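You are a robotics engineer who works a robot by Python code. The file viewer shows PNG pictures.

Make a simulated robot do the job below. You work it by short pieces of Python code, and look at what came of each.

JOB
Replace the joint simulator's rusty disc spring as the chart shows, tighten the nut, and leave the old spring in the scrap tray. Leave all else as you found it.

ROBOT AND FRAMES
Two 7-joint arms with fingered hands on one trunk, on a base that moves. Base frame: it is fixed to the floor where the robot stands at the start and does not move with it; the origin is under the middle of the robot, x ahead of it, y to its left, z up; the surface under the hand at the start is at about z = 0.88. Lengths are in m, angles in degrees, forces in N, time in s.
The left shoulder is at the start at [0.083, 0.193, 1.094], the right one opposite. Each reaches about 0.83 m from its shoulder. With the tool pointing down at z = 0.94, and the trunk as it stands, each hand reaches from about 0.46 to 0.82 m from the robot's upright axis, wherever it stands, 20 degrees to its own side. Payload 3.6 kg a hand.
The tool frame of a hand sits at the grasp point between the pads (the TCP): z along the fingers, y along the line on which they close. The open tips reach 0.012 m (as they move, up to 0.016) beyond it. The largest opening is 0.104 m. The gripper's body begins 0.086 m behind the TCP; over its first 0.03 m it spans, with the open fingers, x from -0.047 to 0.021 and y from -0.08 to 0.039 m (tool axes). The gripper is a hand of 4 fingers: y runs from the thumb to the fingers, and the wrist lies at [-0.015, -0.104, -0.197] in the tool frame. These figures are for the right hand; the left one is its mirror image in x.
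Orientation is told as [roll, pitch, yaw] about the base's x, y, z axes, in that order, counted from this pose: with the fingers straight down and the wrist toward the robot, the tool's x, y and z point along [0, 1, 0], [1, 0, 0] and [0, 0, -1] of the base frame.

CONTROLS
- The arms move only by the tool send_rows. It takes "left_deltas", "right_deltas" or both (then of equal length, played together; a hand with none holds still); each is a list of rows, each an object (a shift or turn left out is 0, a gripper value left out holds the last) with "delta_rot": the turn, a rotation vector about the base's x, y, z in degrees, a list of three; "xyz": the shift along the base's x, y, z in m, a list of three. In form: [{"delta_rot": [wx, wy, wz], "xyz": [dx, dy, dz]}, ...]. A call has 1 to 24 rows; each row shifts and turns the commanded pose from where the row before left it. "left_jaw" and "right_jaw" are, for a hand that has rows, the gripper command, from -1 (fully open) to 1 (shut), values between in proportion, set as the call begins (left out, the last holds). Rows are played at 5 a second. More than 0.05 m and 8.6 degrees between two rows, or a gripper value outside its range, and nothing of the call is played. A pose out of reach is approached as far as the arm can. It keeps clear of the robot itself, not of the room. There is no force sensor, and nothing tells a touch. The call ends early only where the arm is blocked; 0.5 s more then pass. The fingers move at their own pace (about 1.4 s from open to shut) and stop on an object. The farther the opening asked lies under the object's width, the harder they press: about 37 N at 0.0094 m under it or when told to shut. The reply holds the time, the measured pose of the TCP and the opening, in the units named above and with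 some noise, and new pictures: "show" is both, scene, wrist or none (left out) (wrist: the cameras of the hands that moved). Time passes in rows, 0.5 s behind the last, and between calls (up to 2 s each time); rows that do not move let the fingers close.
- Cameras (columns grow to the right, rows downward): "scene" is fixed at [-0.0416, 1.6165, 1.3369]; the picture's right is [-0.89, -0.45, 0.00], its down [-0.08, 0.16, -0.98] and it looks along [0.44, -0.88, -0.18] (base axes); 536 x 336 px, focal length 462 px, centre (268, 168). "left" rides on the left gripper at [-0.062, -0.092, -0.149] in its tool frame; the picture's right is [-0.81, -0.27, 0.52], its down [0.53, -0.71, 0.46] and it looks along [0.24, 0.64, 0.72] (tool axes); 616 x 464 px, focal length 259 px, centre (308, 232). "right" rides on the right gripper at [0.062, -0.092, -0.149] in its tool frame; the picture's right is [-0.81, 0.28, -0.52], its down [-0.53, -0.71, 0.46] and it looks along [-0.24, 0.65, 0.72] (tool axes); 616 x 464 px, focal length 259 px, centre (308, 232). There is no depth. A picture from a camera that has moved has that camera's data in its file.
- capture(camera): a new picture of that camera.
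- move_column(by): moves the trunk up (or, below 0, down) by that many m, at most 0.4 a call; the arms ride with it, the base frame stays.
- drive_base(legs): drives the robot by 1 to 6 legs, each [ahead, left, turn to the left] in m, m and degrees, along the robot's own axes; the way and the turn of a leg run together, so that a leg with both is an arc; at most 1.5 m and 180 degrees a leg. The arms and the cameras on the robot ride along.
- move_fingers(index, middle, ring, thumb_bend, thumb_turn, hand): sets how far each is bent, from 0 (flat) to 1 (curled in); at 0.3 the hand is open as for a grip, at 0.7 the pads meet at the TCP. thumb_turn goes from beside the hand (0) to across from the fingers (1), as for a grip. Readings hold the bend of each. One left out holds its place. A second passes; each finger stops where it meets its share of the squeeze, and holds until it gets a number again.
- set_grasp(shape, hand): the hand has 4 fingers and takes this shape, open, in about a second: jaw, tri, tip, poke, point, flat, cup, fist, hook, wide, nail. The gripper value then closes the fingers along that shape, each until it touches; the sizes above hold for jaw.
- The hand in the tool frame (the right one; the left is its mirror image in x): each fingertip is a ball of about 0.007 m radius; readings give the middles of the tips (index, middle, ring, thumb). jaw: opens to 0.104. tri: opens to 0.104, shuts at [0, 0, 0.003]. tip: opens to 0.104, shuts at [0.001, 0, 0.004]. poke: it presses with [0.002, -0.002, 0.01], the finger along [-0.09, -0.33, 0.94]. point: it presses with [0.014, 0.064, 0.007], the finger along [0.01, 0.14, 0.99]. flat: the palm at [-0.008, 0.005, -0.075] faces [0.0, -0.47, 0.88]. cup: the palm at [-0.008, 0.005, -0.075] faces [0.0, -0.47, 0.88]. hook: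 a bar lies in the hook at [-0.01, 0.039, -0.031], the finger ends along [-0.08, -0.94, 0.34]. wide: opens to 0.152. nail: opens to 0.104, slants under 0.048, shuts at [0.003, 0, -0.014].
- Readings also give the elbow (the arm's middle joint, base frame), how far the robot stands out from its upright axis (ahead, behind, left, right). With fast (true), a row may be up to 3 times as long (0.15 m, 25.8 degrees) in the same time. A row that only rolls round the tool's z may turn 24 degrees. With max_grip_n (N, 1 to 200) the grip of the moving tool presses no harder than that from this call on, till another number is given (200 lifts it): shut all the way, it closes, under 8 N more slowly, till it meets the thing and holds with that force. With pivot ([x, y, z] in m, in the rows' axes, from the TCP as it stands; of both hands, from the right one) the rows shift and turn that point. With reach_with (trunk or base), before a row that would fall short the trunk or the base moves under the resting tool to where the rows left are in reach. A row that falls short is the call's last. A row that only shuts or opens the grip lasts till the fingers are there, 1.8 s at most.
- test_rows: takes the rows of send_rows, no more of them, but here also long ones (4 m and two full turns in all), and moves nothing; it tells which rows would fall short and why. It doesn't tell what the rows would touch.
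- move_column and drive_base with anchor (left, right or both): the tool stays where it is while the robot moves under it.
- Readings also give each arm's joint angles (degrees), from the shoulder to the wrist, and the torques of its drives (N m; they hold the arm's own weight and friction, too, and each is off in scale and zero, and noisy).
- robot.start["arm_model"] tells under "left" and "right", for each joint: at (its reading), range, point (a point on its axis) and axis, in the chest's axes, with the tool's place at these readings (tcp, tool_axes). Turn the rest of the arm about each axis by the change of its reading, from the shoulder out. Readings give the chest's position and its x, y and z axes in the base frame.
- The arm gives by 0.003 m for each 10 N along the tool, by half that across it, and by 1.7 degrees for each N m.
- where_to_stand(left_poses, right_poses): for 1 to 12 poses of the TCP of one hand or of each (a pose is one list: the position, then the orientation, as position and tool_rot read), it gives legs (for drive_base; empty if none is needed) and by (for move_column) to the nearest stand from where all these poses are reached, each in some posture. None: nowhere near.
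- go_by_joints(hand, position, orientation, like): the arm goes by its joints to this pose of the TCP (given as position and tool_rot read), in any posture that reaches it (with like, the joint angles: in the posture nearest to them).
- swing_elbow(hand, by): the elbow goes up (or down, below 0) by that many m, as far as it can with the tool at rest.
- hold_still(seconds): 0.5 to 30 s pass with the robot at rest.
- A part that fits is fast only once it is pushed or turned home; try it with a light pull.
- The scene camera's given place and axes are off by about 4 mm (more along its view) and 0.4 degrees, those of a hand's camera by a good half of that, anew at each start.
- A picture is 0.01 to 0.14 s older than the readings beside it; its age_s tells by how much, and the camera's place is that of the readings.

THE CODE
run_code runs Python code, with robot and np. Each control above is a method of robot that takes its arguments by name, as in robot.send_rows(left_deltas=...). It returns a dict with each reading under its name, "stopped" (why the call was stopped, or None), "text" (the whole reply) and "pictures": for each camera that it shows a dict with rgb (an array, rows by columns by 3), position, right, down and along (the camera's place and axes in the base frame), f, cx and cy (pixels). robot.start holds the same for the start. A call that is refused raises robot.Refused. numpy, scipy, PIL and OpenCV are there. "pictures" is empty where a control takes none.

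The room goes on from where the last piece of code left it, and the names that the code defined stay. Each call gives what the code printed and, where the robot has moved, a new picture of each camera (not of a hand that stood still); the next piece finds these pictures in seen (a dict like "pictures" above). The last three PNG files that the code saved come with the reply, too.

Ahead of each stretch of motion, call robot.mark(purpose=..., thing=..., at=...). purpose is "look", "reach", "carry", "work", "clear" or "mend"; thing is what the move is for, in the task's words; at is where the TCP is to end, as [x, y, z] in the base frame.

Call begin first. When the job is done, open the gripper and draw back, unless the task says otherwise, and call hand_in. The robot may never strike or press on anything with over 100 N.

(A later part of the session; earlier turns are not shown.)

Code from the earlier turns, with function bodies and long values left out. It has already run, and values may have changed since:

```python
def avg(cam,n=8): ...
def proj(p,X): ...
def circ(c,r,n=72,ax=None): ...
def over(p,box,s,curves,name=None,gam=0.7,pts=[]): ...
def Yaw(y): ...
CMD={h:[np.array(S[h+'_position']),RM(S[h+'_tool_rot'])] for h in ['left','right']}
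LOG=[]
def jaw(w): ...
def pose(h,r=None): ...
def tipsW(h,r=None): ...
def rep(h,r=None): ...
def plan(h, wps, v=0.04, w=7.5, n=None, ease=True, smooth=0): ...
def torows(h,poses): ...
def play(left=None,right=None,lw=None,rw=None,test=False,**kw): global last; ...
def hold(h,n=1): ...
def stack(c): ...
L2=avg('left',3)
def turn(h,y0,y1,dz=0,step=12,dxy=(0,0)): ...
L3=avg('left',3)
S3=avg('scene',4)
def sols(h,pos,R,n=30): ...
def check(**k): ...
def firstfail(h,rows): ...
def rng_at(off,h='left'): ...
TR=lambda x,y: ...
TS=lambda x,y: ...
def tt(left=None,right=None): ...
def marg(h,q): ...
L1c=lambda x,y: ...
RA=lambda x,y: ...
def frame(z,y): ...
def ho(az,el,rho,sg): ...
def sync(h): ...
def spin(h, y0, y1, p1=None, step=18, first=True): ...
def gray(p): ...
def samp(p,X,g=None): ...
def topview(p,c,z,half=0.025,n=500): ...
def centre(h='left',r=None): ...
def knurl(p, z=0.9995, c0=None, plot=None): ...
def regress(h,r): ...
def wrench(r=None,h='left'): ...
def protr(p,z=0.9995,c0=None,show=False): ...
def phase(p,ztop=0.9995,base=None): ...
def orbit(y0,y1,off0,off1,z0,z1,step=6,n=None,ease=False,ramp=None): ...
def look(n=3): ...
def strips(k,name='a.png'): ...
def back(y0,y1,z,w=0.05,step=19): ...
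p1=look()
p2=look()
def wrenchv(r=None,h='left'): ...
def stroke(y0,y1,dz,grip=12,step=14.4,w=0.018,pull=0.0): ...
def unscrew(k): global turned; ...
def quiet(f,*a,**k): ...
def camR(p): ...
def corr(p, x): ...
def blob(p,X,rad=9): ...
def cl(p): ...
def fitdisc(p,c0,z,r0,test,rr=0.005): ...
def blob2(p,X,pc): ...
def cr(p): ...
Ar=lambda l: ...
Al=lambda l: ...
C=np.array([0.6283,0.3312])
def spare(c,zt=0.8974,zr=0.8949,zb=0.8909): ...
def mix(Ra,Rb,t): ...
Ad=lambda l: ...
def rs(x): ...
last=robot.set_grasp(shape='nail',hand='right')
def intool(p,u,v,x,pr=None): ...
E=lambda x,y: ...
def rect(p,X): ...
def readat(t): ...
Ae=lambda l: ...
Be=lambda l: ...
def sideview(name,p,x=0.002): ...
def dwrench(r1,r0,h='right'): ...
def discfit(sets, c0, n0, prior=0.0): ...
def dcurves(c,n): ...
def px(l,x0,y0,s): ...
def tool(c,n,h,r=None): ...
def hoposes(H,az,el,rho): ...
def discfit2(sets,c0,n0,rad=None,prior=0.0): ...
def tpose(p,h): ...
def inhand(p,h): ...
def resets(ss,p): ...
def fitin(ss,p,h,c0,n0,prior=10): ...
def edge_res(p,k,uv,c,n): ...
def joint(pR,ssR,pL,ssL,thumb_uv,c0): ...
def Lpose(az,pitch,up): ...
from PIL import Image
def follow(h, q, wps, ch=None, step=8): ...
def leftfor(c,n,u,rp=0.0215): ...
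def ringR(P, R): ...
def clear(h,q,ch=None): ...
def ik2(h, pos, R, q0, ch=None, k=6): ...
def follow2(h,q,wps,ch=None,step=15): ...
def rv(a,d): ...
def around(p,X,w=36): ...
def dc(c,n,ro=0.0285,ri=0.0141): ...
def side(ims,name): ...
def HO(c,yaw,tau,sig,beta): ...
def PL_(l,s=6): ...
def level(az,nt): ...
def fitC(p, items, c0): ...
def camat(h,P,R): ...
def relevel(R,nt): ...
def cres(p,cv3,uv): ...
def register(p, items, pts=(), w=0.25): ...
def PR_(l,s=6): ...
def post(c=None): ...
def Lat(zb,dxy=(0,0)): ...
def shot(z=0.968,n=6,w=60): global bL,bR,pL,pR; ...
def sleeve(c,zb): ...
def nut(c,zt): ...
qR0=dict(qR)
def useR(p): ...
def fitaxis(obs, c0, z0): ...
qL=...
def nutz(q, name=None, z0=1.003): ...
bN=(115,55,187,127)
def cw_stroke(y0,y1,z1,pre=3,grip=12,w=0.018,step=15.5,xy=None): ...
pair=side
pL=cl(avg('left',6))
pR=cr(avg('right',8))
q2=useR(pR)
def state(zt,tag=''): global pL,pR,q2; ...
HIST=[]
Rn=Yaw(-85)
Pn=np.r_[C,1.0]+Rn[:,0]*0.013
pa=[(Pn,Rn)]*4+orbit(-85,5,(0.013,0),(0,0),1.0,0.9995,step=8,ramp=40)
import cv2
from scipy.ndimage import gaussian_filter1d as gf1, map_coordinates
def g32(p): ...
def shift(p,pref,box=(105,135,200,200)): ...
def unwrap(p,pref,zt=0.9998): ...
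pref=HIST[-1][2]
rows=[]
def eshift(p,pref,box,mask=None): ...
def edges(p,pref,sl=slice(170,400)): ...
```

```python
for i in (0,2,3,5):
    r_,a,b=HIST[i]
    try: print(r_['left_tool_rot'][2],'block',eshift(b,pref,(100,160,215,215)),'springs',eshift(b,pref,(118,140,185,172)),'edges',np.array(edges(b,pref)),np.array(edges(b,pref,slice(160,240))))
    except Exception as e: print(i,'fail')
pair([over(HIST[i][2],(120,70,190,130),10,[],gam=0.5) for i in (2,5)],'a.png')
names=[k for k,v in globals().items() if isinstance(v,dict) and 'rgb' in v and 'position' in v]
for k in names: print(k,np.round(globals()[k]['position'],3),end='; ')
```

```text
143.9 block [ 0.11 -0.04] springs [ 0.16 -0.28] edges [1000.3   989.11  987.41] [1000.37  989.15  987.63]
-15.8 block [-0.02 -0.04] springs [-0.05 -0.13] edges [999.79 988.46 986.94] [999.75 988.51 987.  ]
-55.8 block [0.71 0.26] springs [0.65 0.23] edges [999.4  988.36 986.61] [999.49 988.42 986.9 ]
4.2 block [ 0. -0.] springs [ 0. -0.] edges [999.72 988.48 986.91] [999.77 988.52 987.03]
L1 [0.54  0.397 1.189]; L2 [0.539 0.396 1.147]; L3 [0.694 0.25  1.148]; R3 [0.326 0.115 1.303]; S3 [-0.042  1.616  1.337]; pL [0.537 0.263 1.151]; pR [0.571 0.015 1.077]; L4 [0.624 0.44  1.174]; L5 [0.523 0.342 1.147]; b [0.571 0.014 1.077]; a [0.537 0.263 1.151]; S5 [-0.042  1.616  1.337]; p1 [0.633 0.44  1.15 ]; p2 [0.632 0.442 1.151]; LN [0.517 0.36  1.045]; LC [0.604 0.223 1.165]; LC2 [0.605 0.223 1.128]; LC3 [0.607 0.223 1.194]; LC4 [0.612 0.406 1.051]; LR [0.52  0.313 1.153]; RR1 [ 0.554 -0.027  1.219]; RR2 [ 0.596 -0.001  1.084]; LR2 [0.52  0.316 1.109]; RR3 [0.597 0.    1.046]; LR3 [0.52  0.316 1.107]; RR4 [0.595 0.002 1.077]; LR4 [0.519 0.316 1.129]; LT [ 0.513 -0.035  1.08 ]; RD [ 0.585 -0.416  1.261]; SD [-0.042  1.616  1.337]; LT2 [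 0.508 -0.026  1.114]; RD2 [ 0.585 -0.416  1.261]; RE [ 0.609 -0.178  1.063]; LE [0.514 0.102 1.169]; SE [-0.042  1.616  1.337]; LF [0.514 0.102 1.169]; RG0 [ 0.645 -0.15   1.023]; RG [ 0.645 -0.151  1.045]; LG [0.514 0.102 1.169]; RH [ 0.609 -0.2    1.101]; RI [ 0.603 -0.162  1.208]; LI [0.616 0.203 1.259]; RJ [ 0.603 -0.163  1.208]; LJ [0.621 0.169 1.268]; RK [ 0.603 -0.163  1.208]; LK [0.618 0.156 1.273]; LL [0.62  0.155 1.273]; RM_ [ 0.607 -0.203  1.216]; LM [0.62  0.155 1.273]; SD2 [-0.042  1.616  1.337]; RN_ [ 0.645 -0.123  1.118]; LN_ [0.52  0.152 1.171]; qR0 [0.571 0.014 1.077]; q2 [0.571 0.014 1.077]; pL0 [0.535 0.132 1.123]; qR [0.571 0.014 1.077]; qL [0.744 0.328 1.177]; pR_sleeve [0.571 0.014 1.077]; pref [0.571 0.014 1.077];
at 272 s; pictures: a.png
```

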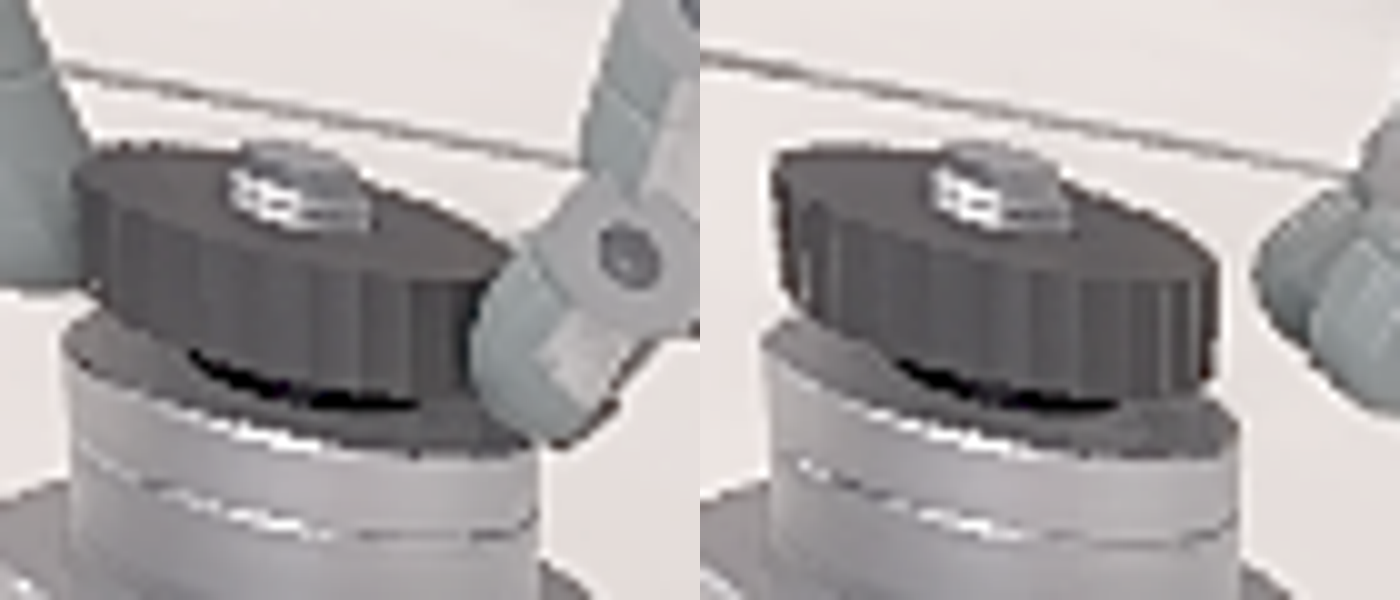

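```python
def kph(p):
    v,s=unwrap(p,pref);pr=np.log(v[25:65].mean(0)+5);g=-np.gradient(gf1(pr,3));th=np.arange(-70,70,0.25)
    w=(th>-4)&(th<37.5);z=(g[w]*np.exp(1j*26*np.radians(th[w]))).sum()
    return round(np.degrees(np.angle(z))/26%13.846,1),round(abs(z),2),v
print([(h[0]['left_tool_rot'][2],)+kph(h[2])[:2] for h in HIST])
def st2(tag):
    global pR,q2
    r=last;pR=cr(avg('right',8));q2=useR(pR);ph,a,v=kph(q2)
    print(tag,'yaw',r['left_tool_rot'][2],'w',r['left_width'],'tips',np.round(np.array(r['left_fingertips'])[[0,1,3]]*1000,1).tolist(),'j7',r['left_joint torques'][6],'knurl',ph,a,'edges',np.array(edges(q2,pref)))
    wrench();H2.append((r,q2,v))
H2=[(last,pref,kph(pref)[2])]
robot.mark(purpose='work',thing='nut',at=[C[0],C[1],0.9995])
pa=[(np.r_[C+[0.0008,0],0.9995],Yaw(5))]*4+[(np.r_[C+[0.0008,0],0.9995],Yaw(y)) for y in (2,-2,-5)]
r=play(left=pa,lw=0.018,max_grip_n=200);st2('10deg')
def sheet(): Image.fromarray(np.vstack([np.clip((h[2]-10)*5,0,255) for h in H2]).astype(np.uint8)).resize((1120,2*105*len(H2)),Image.BICUBIC).save('a.png')
sheet()
```

```text
[(143.9, np.float64(3.4), np.float64(1.0)), (53.9, np.float64(5.3), np.float64(0.78)), (-15.8, np.float64(1.0), np.float64(0.95)), (-55.8, np.float64(0.8), np.float64(1.89)), (-86.0, np.float64(5.7), np.float64(0.63)), (4.2, np.float64(6.6), np.float64(0.83))]
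left t 274.9 pos [0.63   0.3319 1.0007] rot [0.1, 0.1, -5.7] err mm [0.9 0.7 1.2] deg [ 0.1  0.1 -0.7] w 0.025 stop None
   tips [[-8.8, 20.6, 3.4], [10.7, 19.7, 3.0], [25.4, -3.7, -66.2], [-4.0, -23.9, 2.8]] bend [0.59, 0.61, 1.0, 0.57, 0.99]
   q [25.5, 89.1, 27.7, 104.9, 88.3, -73.4, 9.7] tau [7.5, 14.21, 7.03, 0.56, 0.4, 1.18, -0.02]
10deg yaw -5.7 w 0.025 tips [[-8.8, 20.6, 3.4], [10.7, 19.7, 3.0], [-4.0, -23.9, 2.8]] j7 -0.02 knurl 4.9 0.98 edges [999.68 988.42 986.92]
   F(hand on thing) [ 1.8 -2.1  0.2] Mz -0.22 resid [ 0.23  0.04 -0.24  0.08 -0.01 -0.    0.  ]
at 275 s; pictures: scene, left, a.png
```

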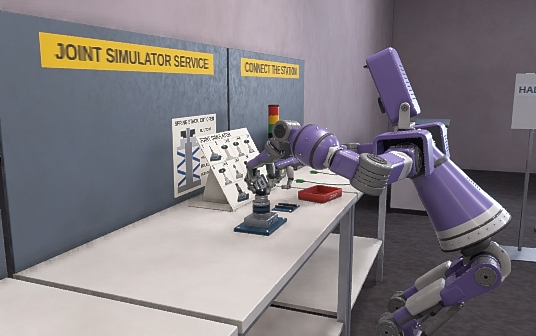

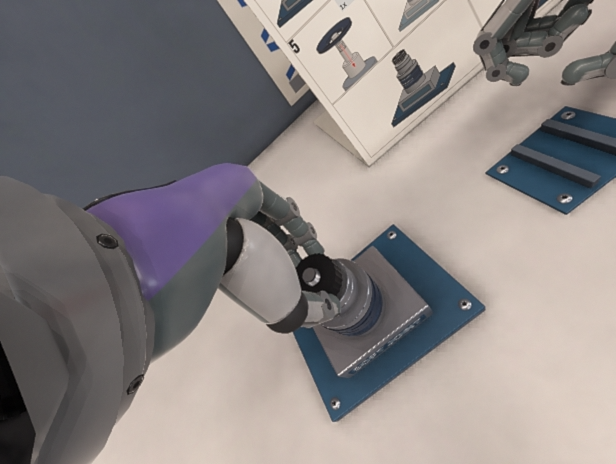

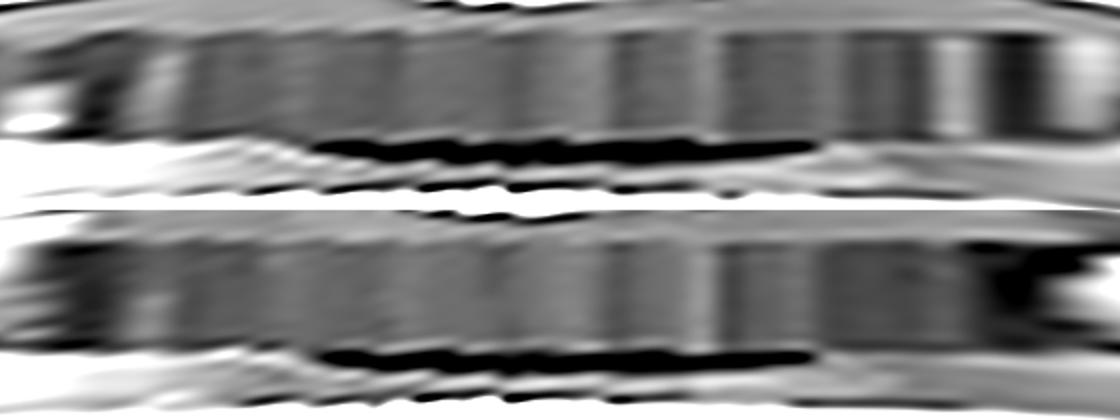

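```python
def pull(y0,y1,off0,off1,n=3,z=0.9995):
    pa=[]
    for i in range(1,n+1):
        y=y0+(y1-y0)*i/n;o=off0+(off1-off0)*i/n;pa.append((np.r_[C+[0.0008,0],z]+Yaw(y)[:,0]*o,Yaw(y)))
    return play(left=pa)
r=pull(-5,-14,0,0.0005);st2('19deg');sheet()
```

```text
left t 276.0 pos [0.6297 0.3325 1.0004] rot [0.0, 0.1, -14.4] err mm [0.5 0.8 0.9] deg [ 0.   0.1 -0.4] w 0.0247 stop None
   tips [[-8.8, 20.6, 3.4], [8.8, 19.0, 2.5], [25.4, -3.7, -66.2], [-1.8, -24.5, 2.8]] bend [0.59, 0.61, 1.0, 0.57, 1.0]
   q [25.2, 90.2, 26.9, 101.2, 95.4, -71.7, -2.4] tau [7.42, 14.54, 7.34, 0.7, 0.72, 1.04, -0.13]
19deg yaw -14.4 w 0.0247 tips [[-8.8, 20.6, 3.4], [8.8, 19.0, 2.5], [-1.8, -24.5, 2.8]] j7 -0.13 knurl 4.7 1.01 edges [999.69 988.43 986.88]
   F(hand on thing) [ 1.3 -2.3  0.6] Mz -0.39 resid [ 0.    0.11 -0.08 -0.01  0.    0.    0.  ]
at 276 s; pictures: scene, left, a.png
```

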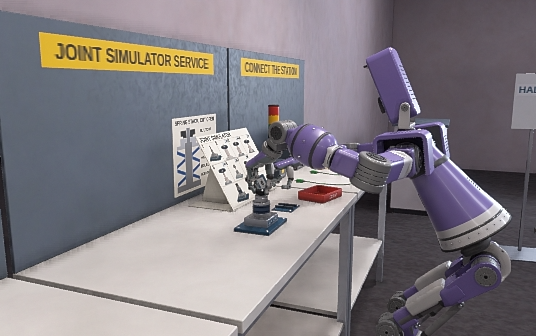

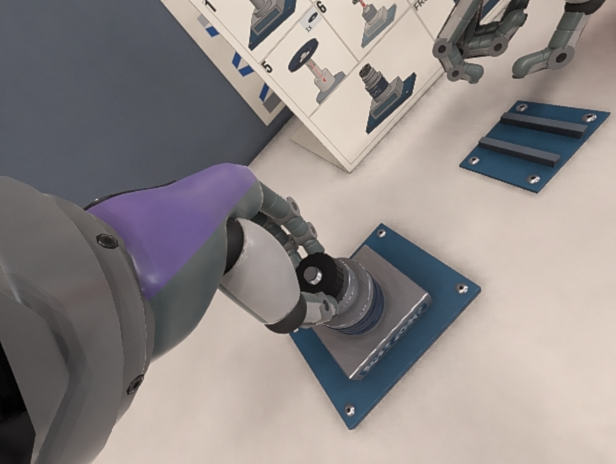

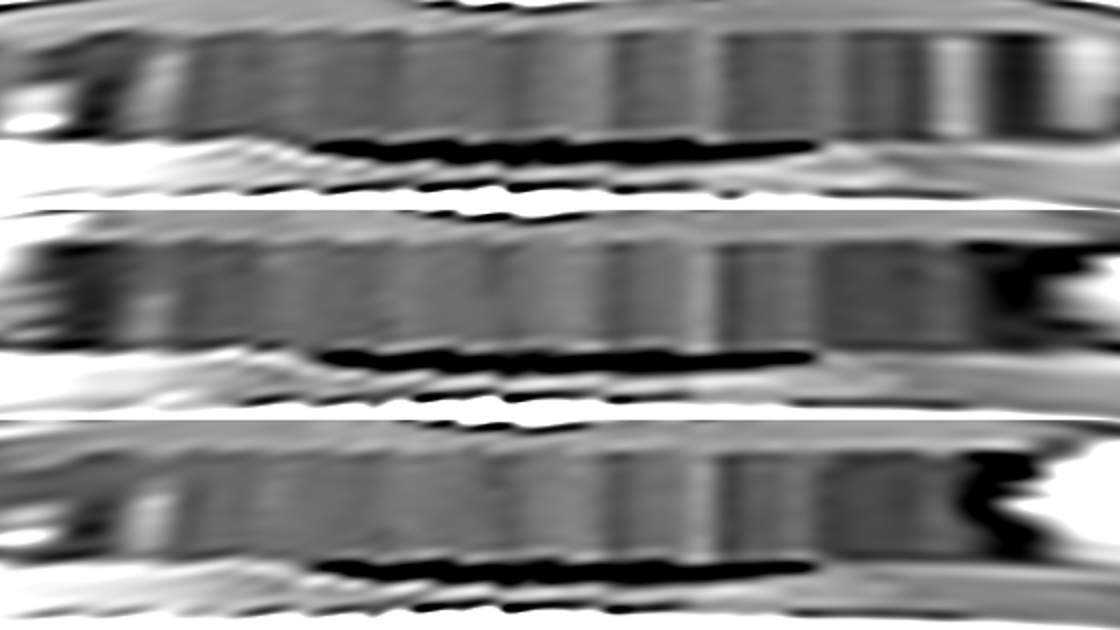

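```python
def pull2(steps,z=0.9995):
    return play(left=[(np.r_[C+[0.0008,0],z]+Yaw(y)[:,0]*ox+Yaw(y)[:,1]*oy,Yaw(y)) for y,ox,oy in steps])
r=pull2([(-14,0.0005,-0.003),(-16,0.0005,-0.006),(-20,0.0005,-0.007),(-25,0.0005,-0.007)]);st2('30deg');sheet()
```

```text
left t 277.3 pos [0.6337 0.3372 1.0005] rot [0.4, -0.6, -25.4] err mm [10.7  2.6  1. ] deg [ 0.1 -0.7 -0.4] w 0.019 stop None
   tips [[-9.5, 21.6, 4.1], [9.2, 15.3, 3.6], [25.4, -3.7, -66.2], [10.9, 8.6, -8.4]] bend [0.59, 0.65, 1.0, 0.79, 1.0]
   q [24.7, 91.8, 25.7, 96.2, 104.8, -71.0, -18.4] tau [5.13, 14.53, 4.84, 3.17, 2.85, -5.04, 0.25]
30deg yaw -25.4 w 0.019 tips [[-9.5, 21.6, 4.1], [9.2, 15.3, 3.6], [10.9, 8.6, -8.4]] j7 0.25 knurl 2.6 0.84 edges [1000.4   989.03  987.47]
   F(hand on thing) [-28.8  -5.    2.6] Mz -0.29 resid [-0.22  0.58 -0.29 -0.18  0.03  0.01 -0.  ]
at 277 s; pictures: scene, right, left, a.png
```

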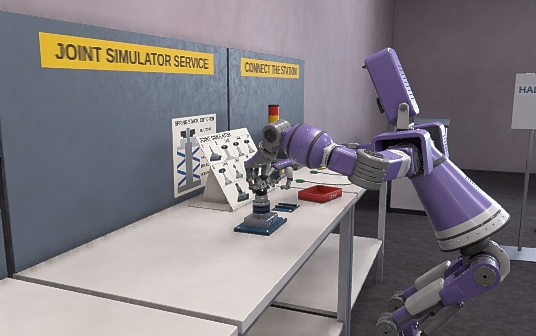

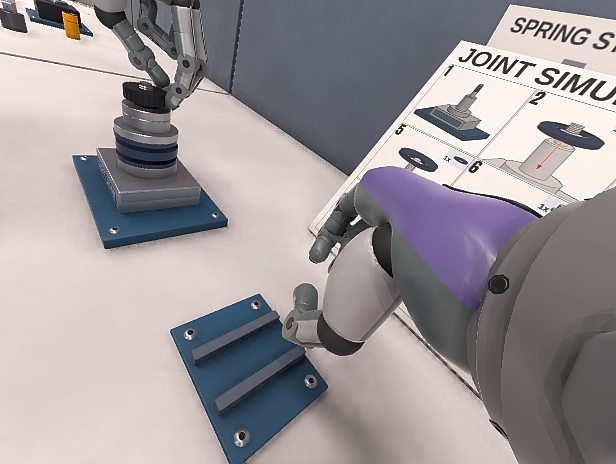

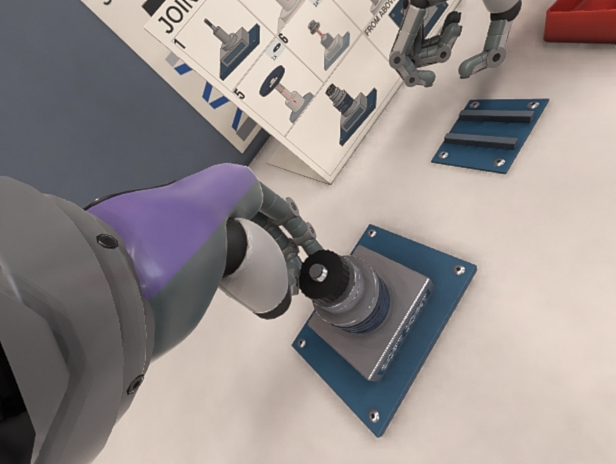

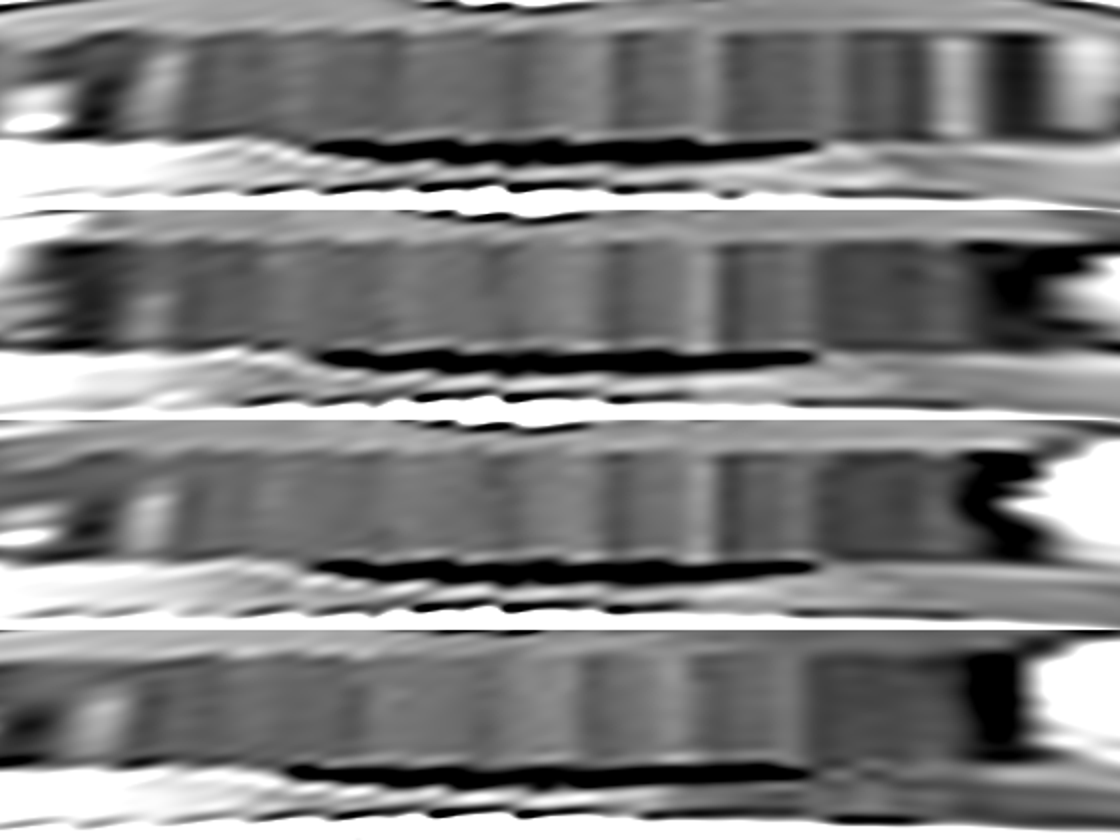

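```python
Rn=Yaw(-25);Pn=np.r_[C,1.0005]+Rn[:,0]*0.0135+Rn[:,1]*0.002
robot.mark(purpose='mend',thing='nut',at=[C[0],C[1],1.0])
pa=[(0.4*CMD['left'][0]+0.6*Pn,Rn)]+[(Pn,Rn)]*4+[(np.r_[C,1.0]+Rn[:,0]*o,Rn) for o in (0.008,0.002,0.0)]
r=play(left=pa,lw=0.054);st2('open');sheet()
pL=cl(avg('left',6));print(protr(pL,0.9997)[0])
for i,h in enumerate(H2): print(i,'block',eshift(h[1],pref,(100,160,215,215)),'springs',eshift(h[1],pref,(118,140,185,172)),'rails',eshift(h[1],pref,(170,290,275,440)))
pair([over(H2[i][1],(120,70,190,130),10,[],gam=0.5) for i in (0,-1)],'b.png')
```

```text
left t 279.4 pos [0.6283 0.3305 1.0006] rot [0.0, 0.1, -25.9] err mm [ 0.  -0.7  0.6] deg [ 0.   0.1 -0.9] w 0.0542 stop None
   tips [[-9.7, 34.5, 4.3], [9.1, 33.8, 4.4], [25.5, -6.9, -55.7], [0.2, -35.8, 2.9]] bend [0.49, 0.49, 0.95, 0.49, 1.0]
   q [24.0, 93.3, 24.8, 96.3, 106.4, -70.1, -18.4] tau [7.02, 15.0, 7.14, -0.4, 0.29, 0.68, 0.09]
open yaw -25.9 w 0.0542 tips [[-9.7, 34.5, 4.3], [9.1, 33.8, 4.4], [0.2, -35.8, 2.9]] j7 0.09 knurl 6.0 0.95 edges [999.67 988.46 986.85]
   F(hand on thing) [ 0.3 -0.1 -0.1] Mz 0.02 resid [-0.3   0.59 -0.04  0.09 -0.01  0.    0.  ]
{'len': np.float64(16.22), 'wid': np.float64(12.25), 'tan': np.float64(0.813), 'h': np.float64(6.42), 'base': array([0.6259, 0.3313])}
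0 block [ 0. -0.] springs [ 0. -0.] rails [0. 0.]
1 block [0.27 0.03] springs [0.21 0.08] rails [0.43 0.19]
2 block [0.3  0.02] springs [0.24 0.07] rails [0.48 0.31]
3 block [-3.04 -1.46] springs [-3.23 -1.63] rails [-4.35  1.01]
4 block [ 0.05 -0.03] springs [-0.01 -0.03] rails [0.1  0.07]
at 279 s; pictures: scene, right, left, a.png, b.png
```

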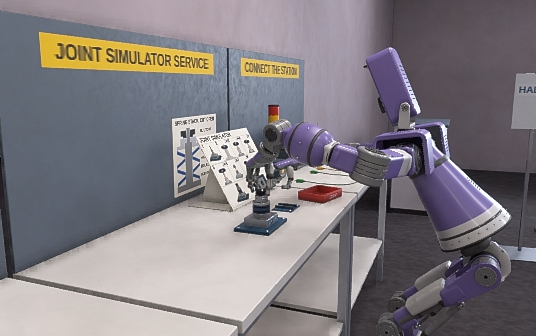

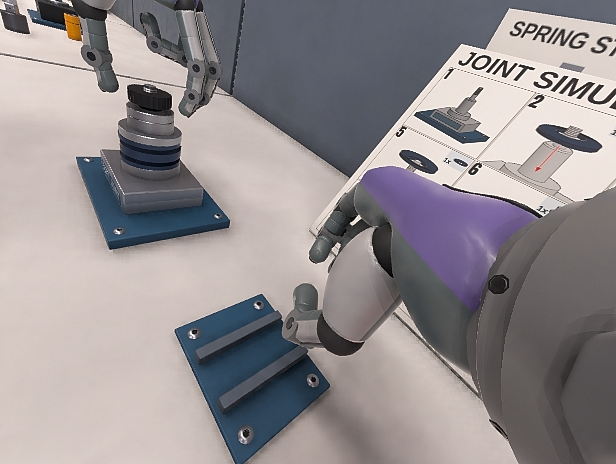

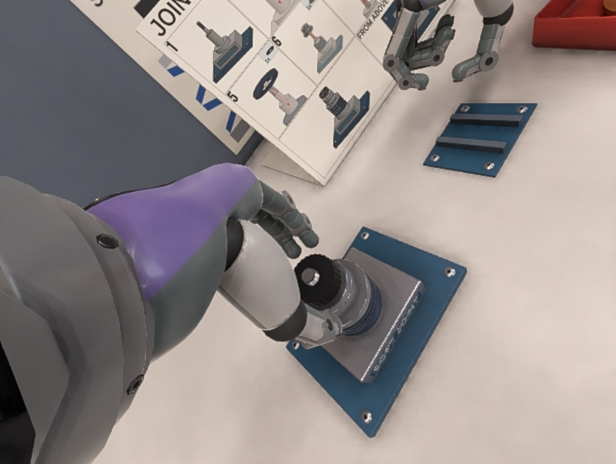

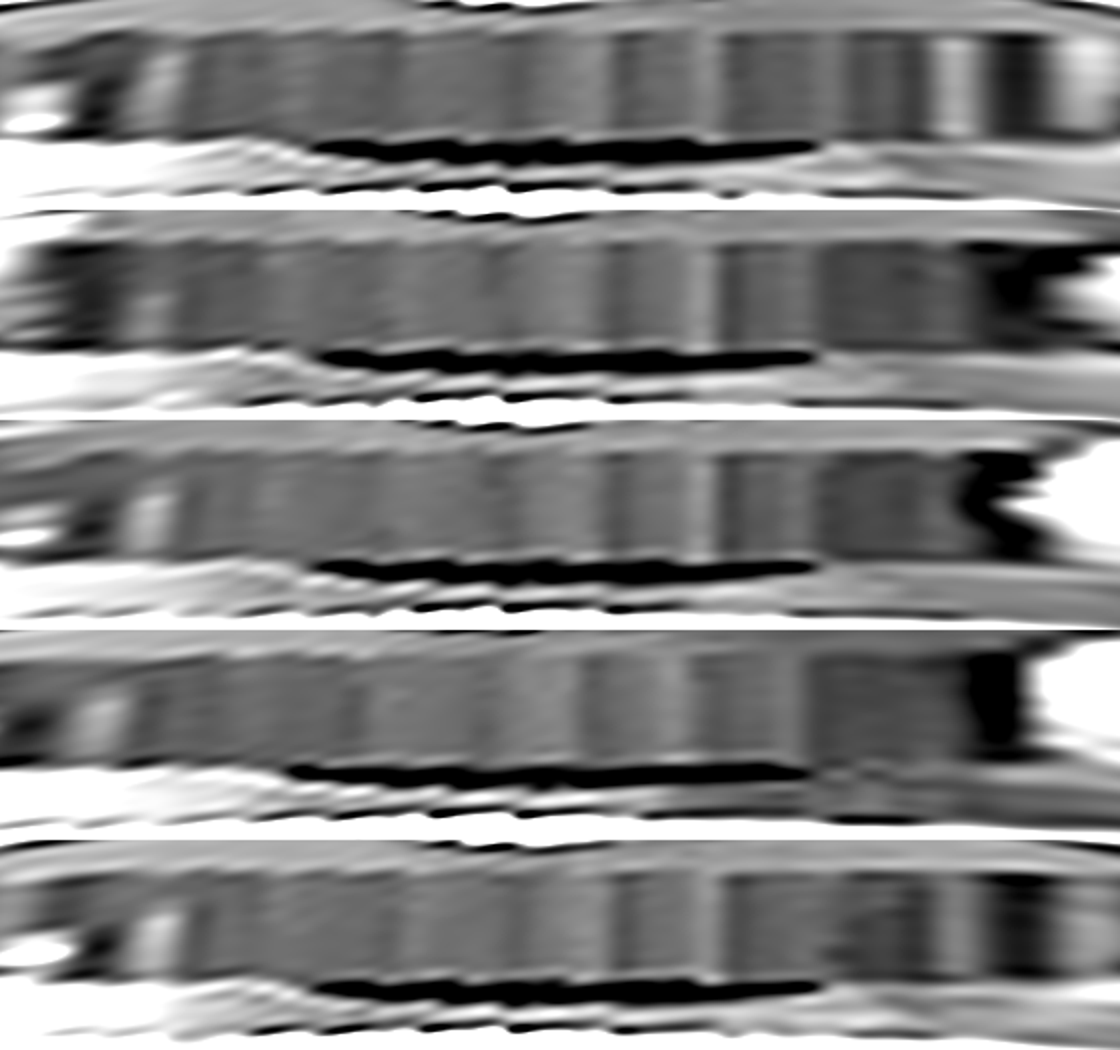

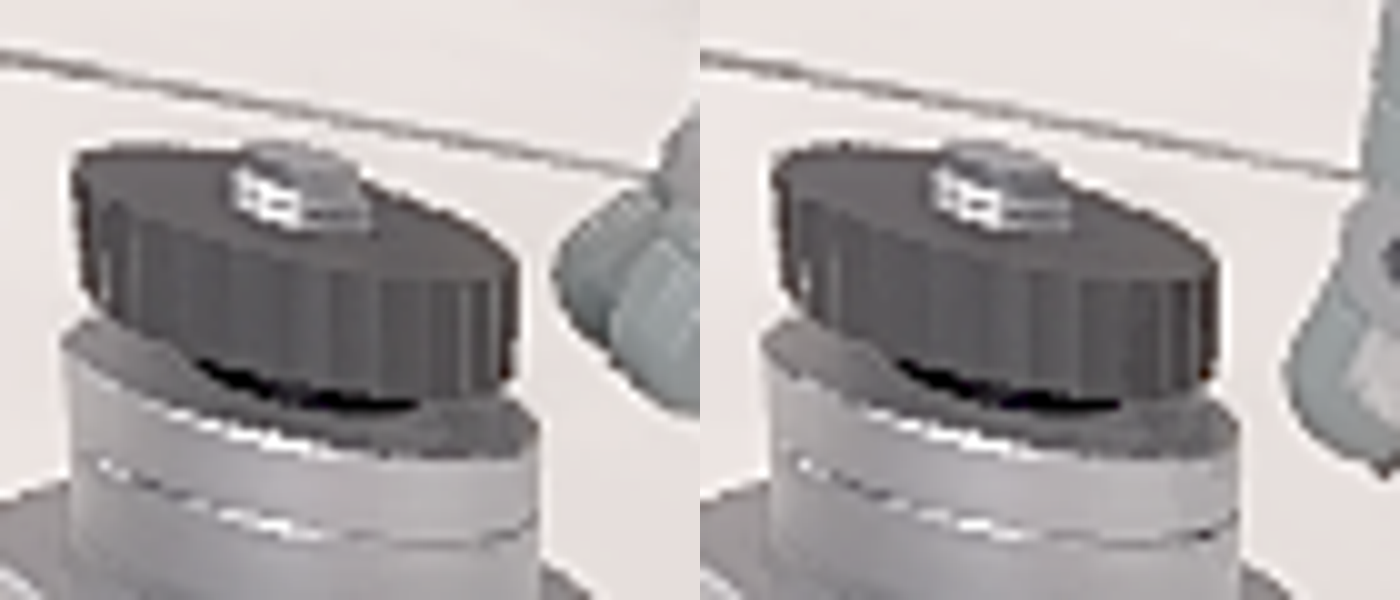

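```python
ims=[]
for nm,p in [('L2 start',L2),('p1',p1),('p2',p2),('L3',L3),('-55',HIST[3][1]),('-85',HIST[4][1]),('5',HIST[5][1]),('now',pL)]:
    try:
        d,v,m=protr(p,0.9995);print(nm,np.round(p['position'],3),d['len'],d['wid'],d['h'],phase(p,0.9995))
        ims.append(Image.fromarray(np.clip(255*(v[::-1]/v.max())**0.6,0,255).astype(np.uint8)).resize((176,240)).convert('RGB'))
    except Exception as e: print(nm,e)
pair(ims,'a.png')
pair([over(p,around(p,np.r_[C,0.985],45),5,[],gam=0.6) for p in (L2,HIST[3][1],HIST[4][1])],'b.png')
```

```text
L2 start [0.539 0.396 1.147] 16.01 12.55 6.02 (np.float64(12.9), np.float64(0.49))
p1 [0.633 0.44  1.15 ] 14.48 10.95 4.29 (np.float64(5.1), np.float64(0.83))
p2 [0.632 0.442 1.151] 10.43 10.45 -0.71 (np.float64(6.7), np.float64(0.65))
L3 [0.694 0.25  1.148] 15.82 12.1 6.1 (np.float64(7.1), np.float64(0.74))
-55 [0.525 0.377 1.149] 16.37 12.3 6.61 (np.float64(4.2), np.float64(0.44))
-85 [0.567 0.42  1.151] 16.01 12.3 6.55 (np.float64(10.7), np.float64(0.71))
5 [0.537 0.263 1.151] 16.48 12.65 6.71 (np.float64(7.2), np.float64(0.68))
now [0.514 0.318 1.151] 16.24 12.25 6.45 (np.float64(7.8), np.float64(0.73))
at 279 s; pictures: a.png, b.png
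```

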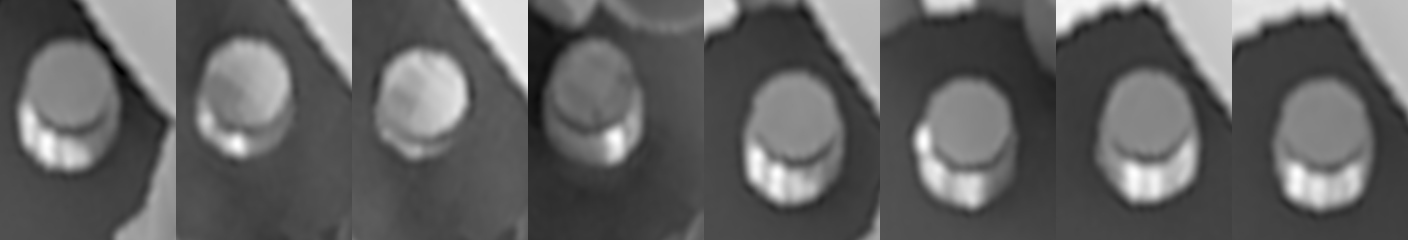

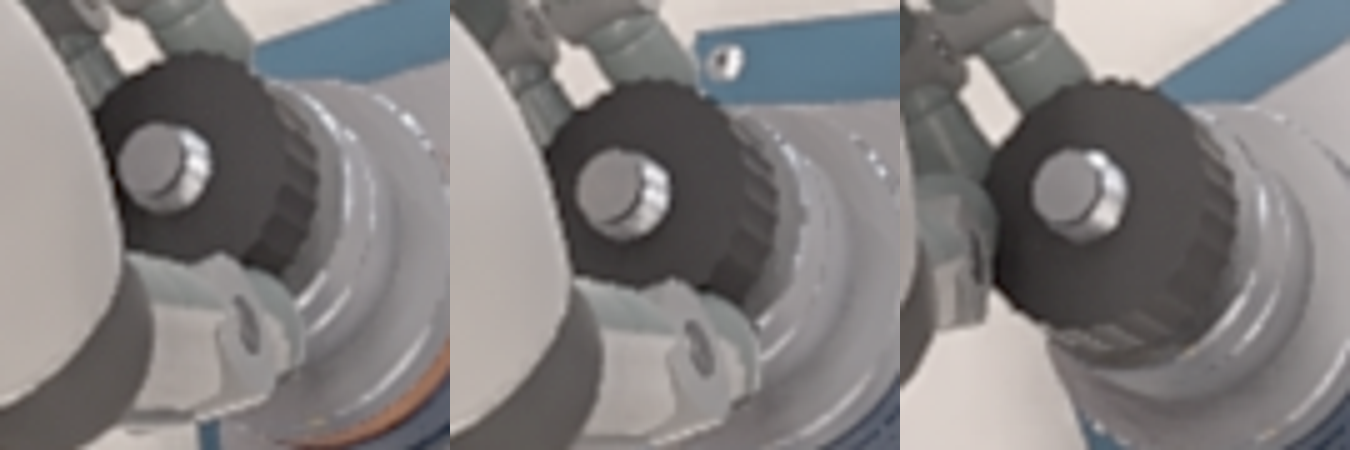

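```python
pS=avg('scene',10)
a=over(pS,(165,108,225,203),8,[],gam=1.0)
b=over(q2,(105,70,200,195),6,[],gam=0.6)
pair([a,b],'a.png')
c=over(qL if False else HIST[3][1],(0,0,230,215),4,[],gam=1.0);c.save('b.png')
```

```text
at 279 s; pictures: a.png, b.png
```

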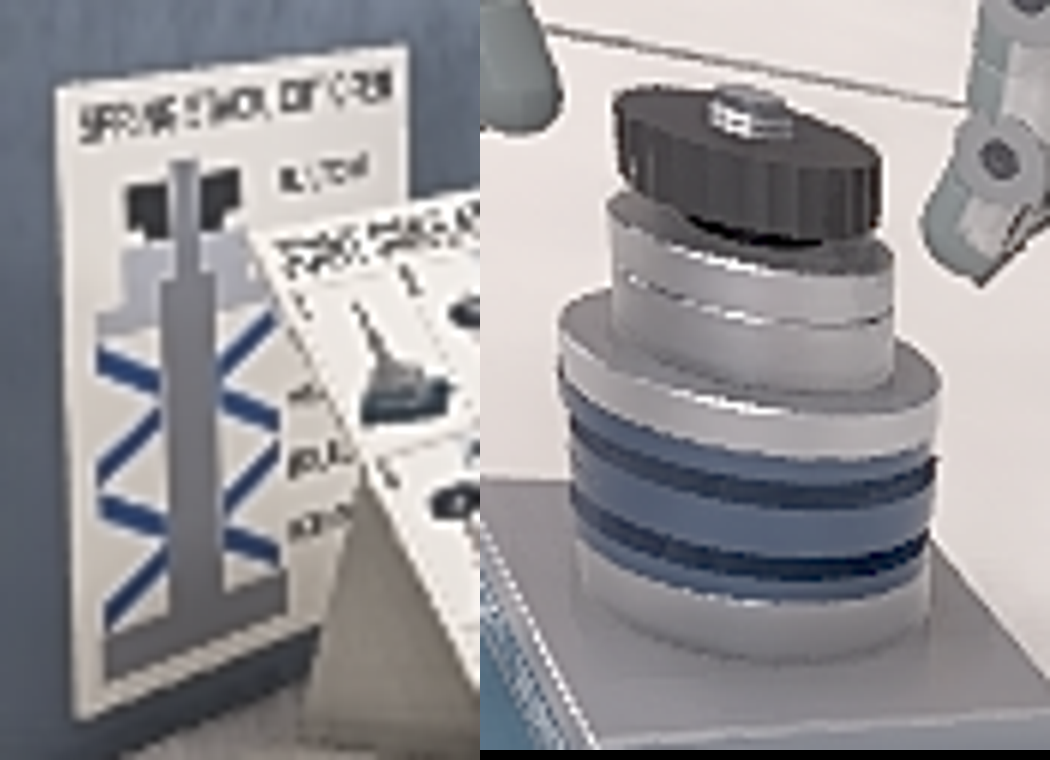

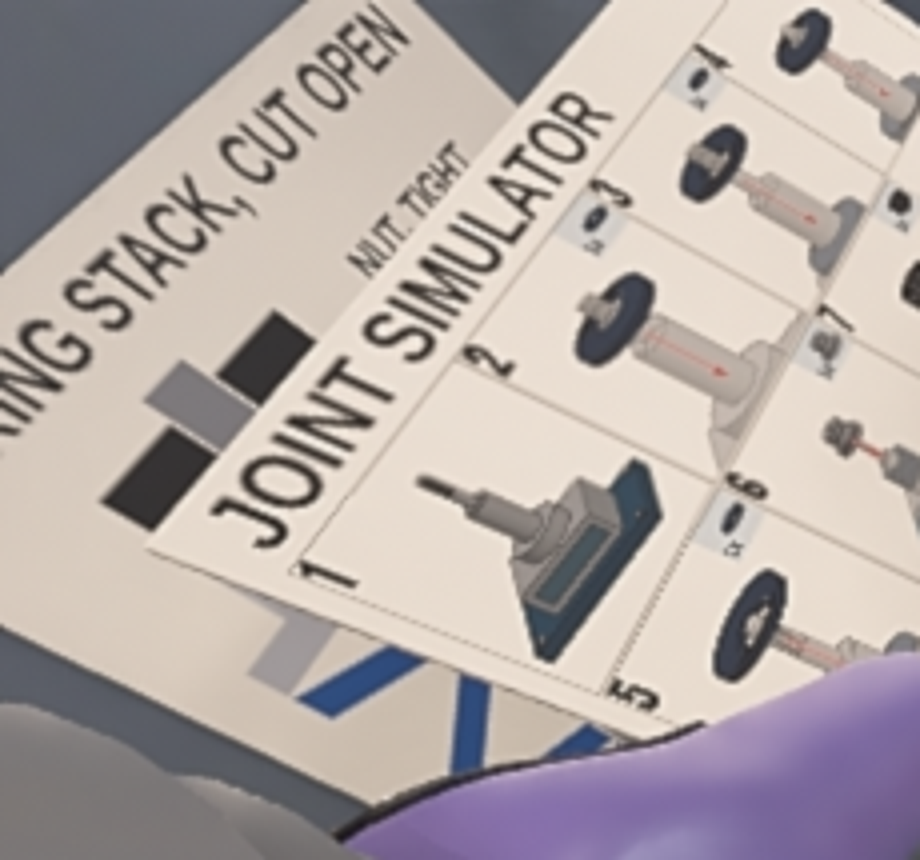

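```python
PE=np.array([0.555,0.33,1.12])
paL=plan('left',[(np.r_[C,1.04],Yaw(-25)),((0.605,0.331,1.09),Yaw(-25)),(PE,Yaw(-25))],v=0.028,smooth=2)
paR=plan('right',[((0.66,0.06,1.01),CMD['right'][1]),((0.61,-0.02,1.06),rv([1,0,0],25)@Yaw(35))],n=len(paL),smooth=2)
check(left=paL,right=paR)
robot.mark(purpose='clear',thing='joint simulator',at=PE.tolist())
r=play(left=paL,right=paR,lw=0.104,rw=0.104)
pS=avg('scene',6);pL=avg('left',3);pR=avg('right',3)
pair([over(S3,(150,130,370,270),3,[],gam=1.0),over(pS,(150,130,370,270),3,[],gam=1.0)],'a.png')
```

```text
left t 281.3 pos [0.5566 0.3305 1.1213] rot [0.0, 0.0, -25.9] err mm [1.6 0.5 1.3] deg [ 0.   0.  -0.9] w 0.1024 stop None
   tips [[-8.7, 54.6, 4.1], [9.0, 59.0, 4.0], [25.5, -6.9, -55.7], [-0.8, -59.2, 2.6]] bend [0.32, 0.3, 0.95, 0.3, 0.97]
   q [41.2, 92.5, 33.4, 96.5, 108.1, -94.7, -11.6] tau [5.37, 14.83, 5.35, -0.65, 0.21, 0.76, 0.02]
right t 281.3 pos [ 0.6104 -0.0208  1.0602] rot [21.0, -13.9, 32.6] err mm [ 0.4 -0.8  0.2] deg [0.  0.2 0.2] w 0.0976 stop None
   tips [[0.4, 57.7, 2.6], [-8.3, -3.3, -47.5], [-24.9, -7.0, -55.3], [0.1, -59.3, 1.8]] bend [0.31, 0.93, 0.95, 0.3, 0.97]
   q [120.4, 31.0, -63.7, 120.6, 68.4, -68.2, 63.1] tau [14.09, -0.09, 7.9, -0.46, -0.29, 0.6, -0.01]
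at 283 s; pictures: scene, right, left, a.png
```

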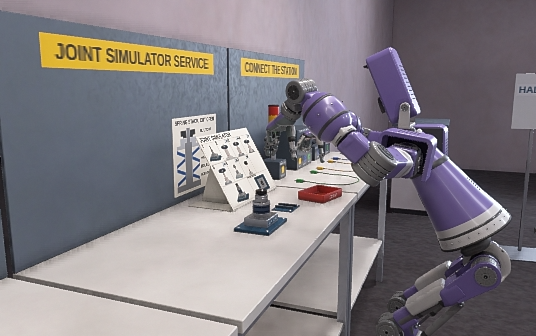

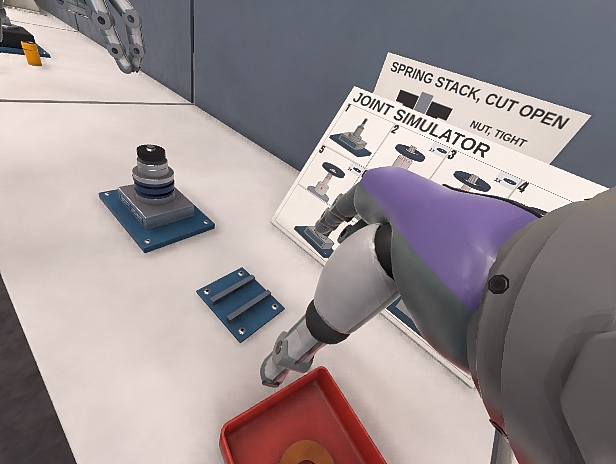

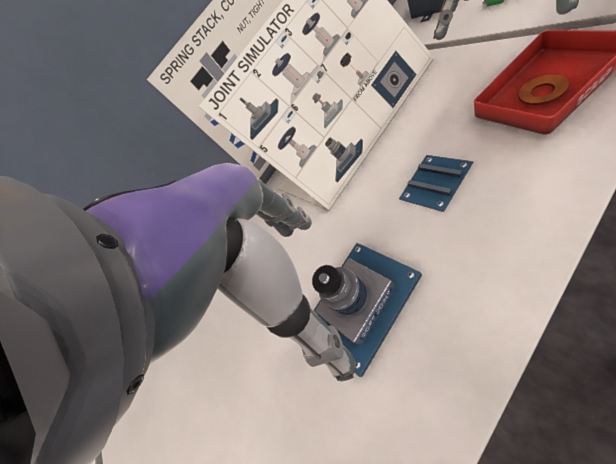

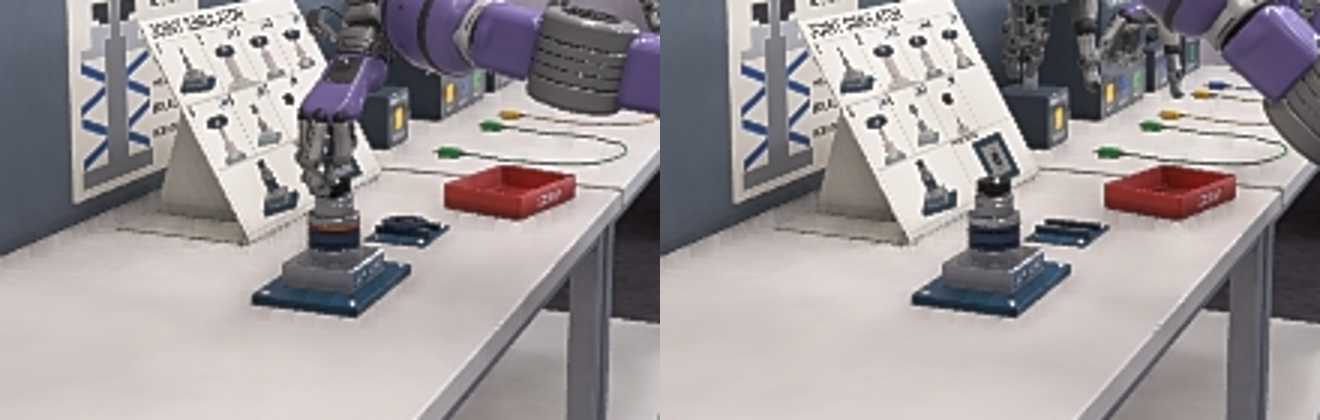

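Request:
hand_in()

```text
Handed in.
```

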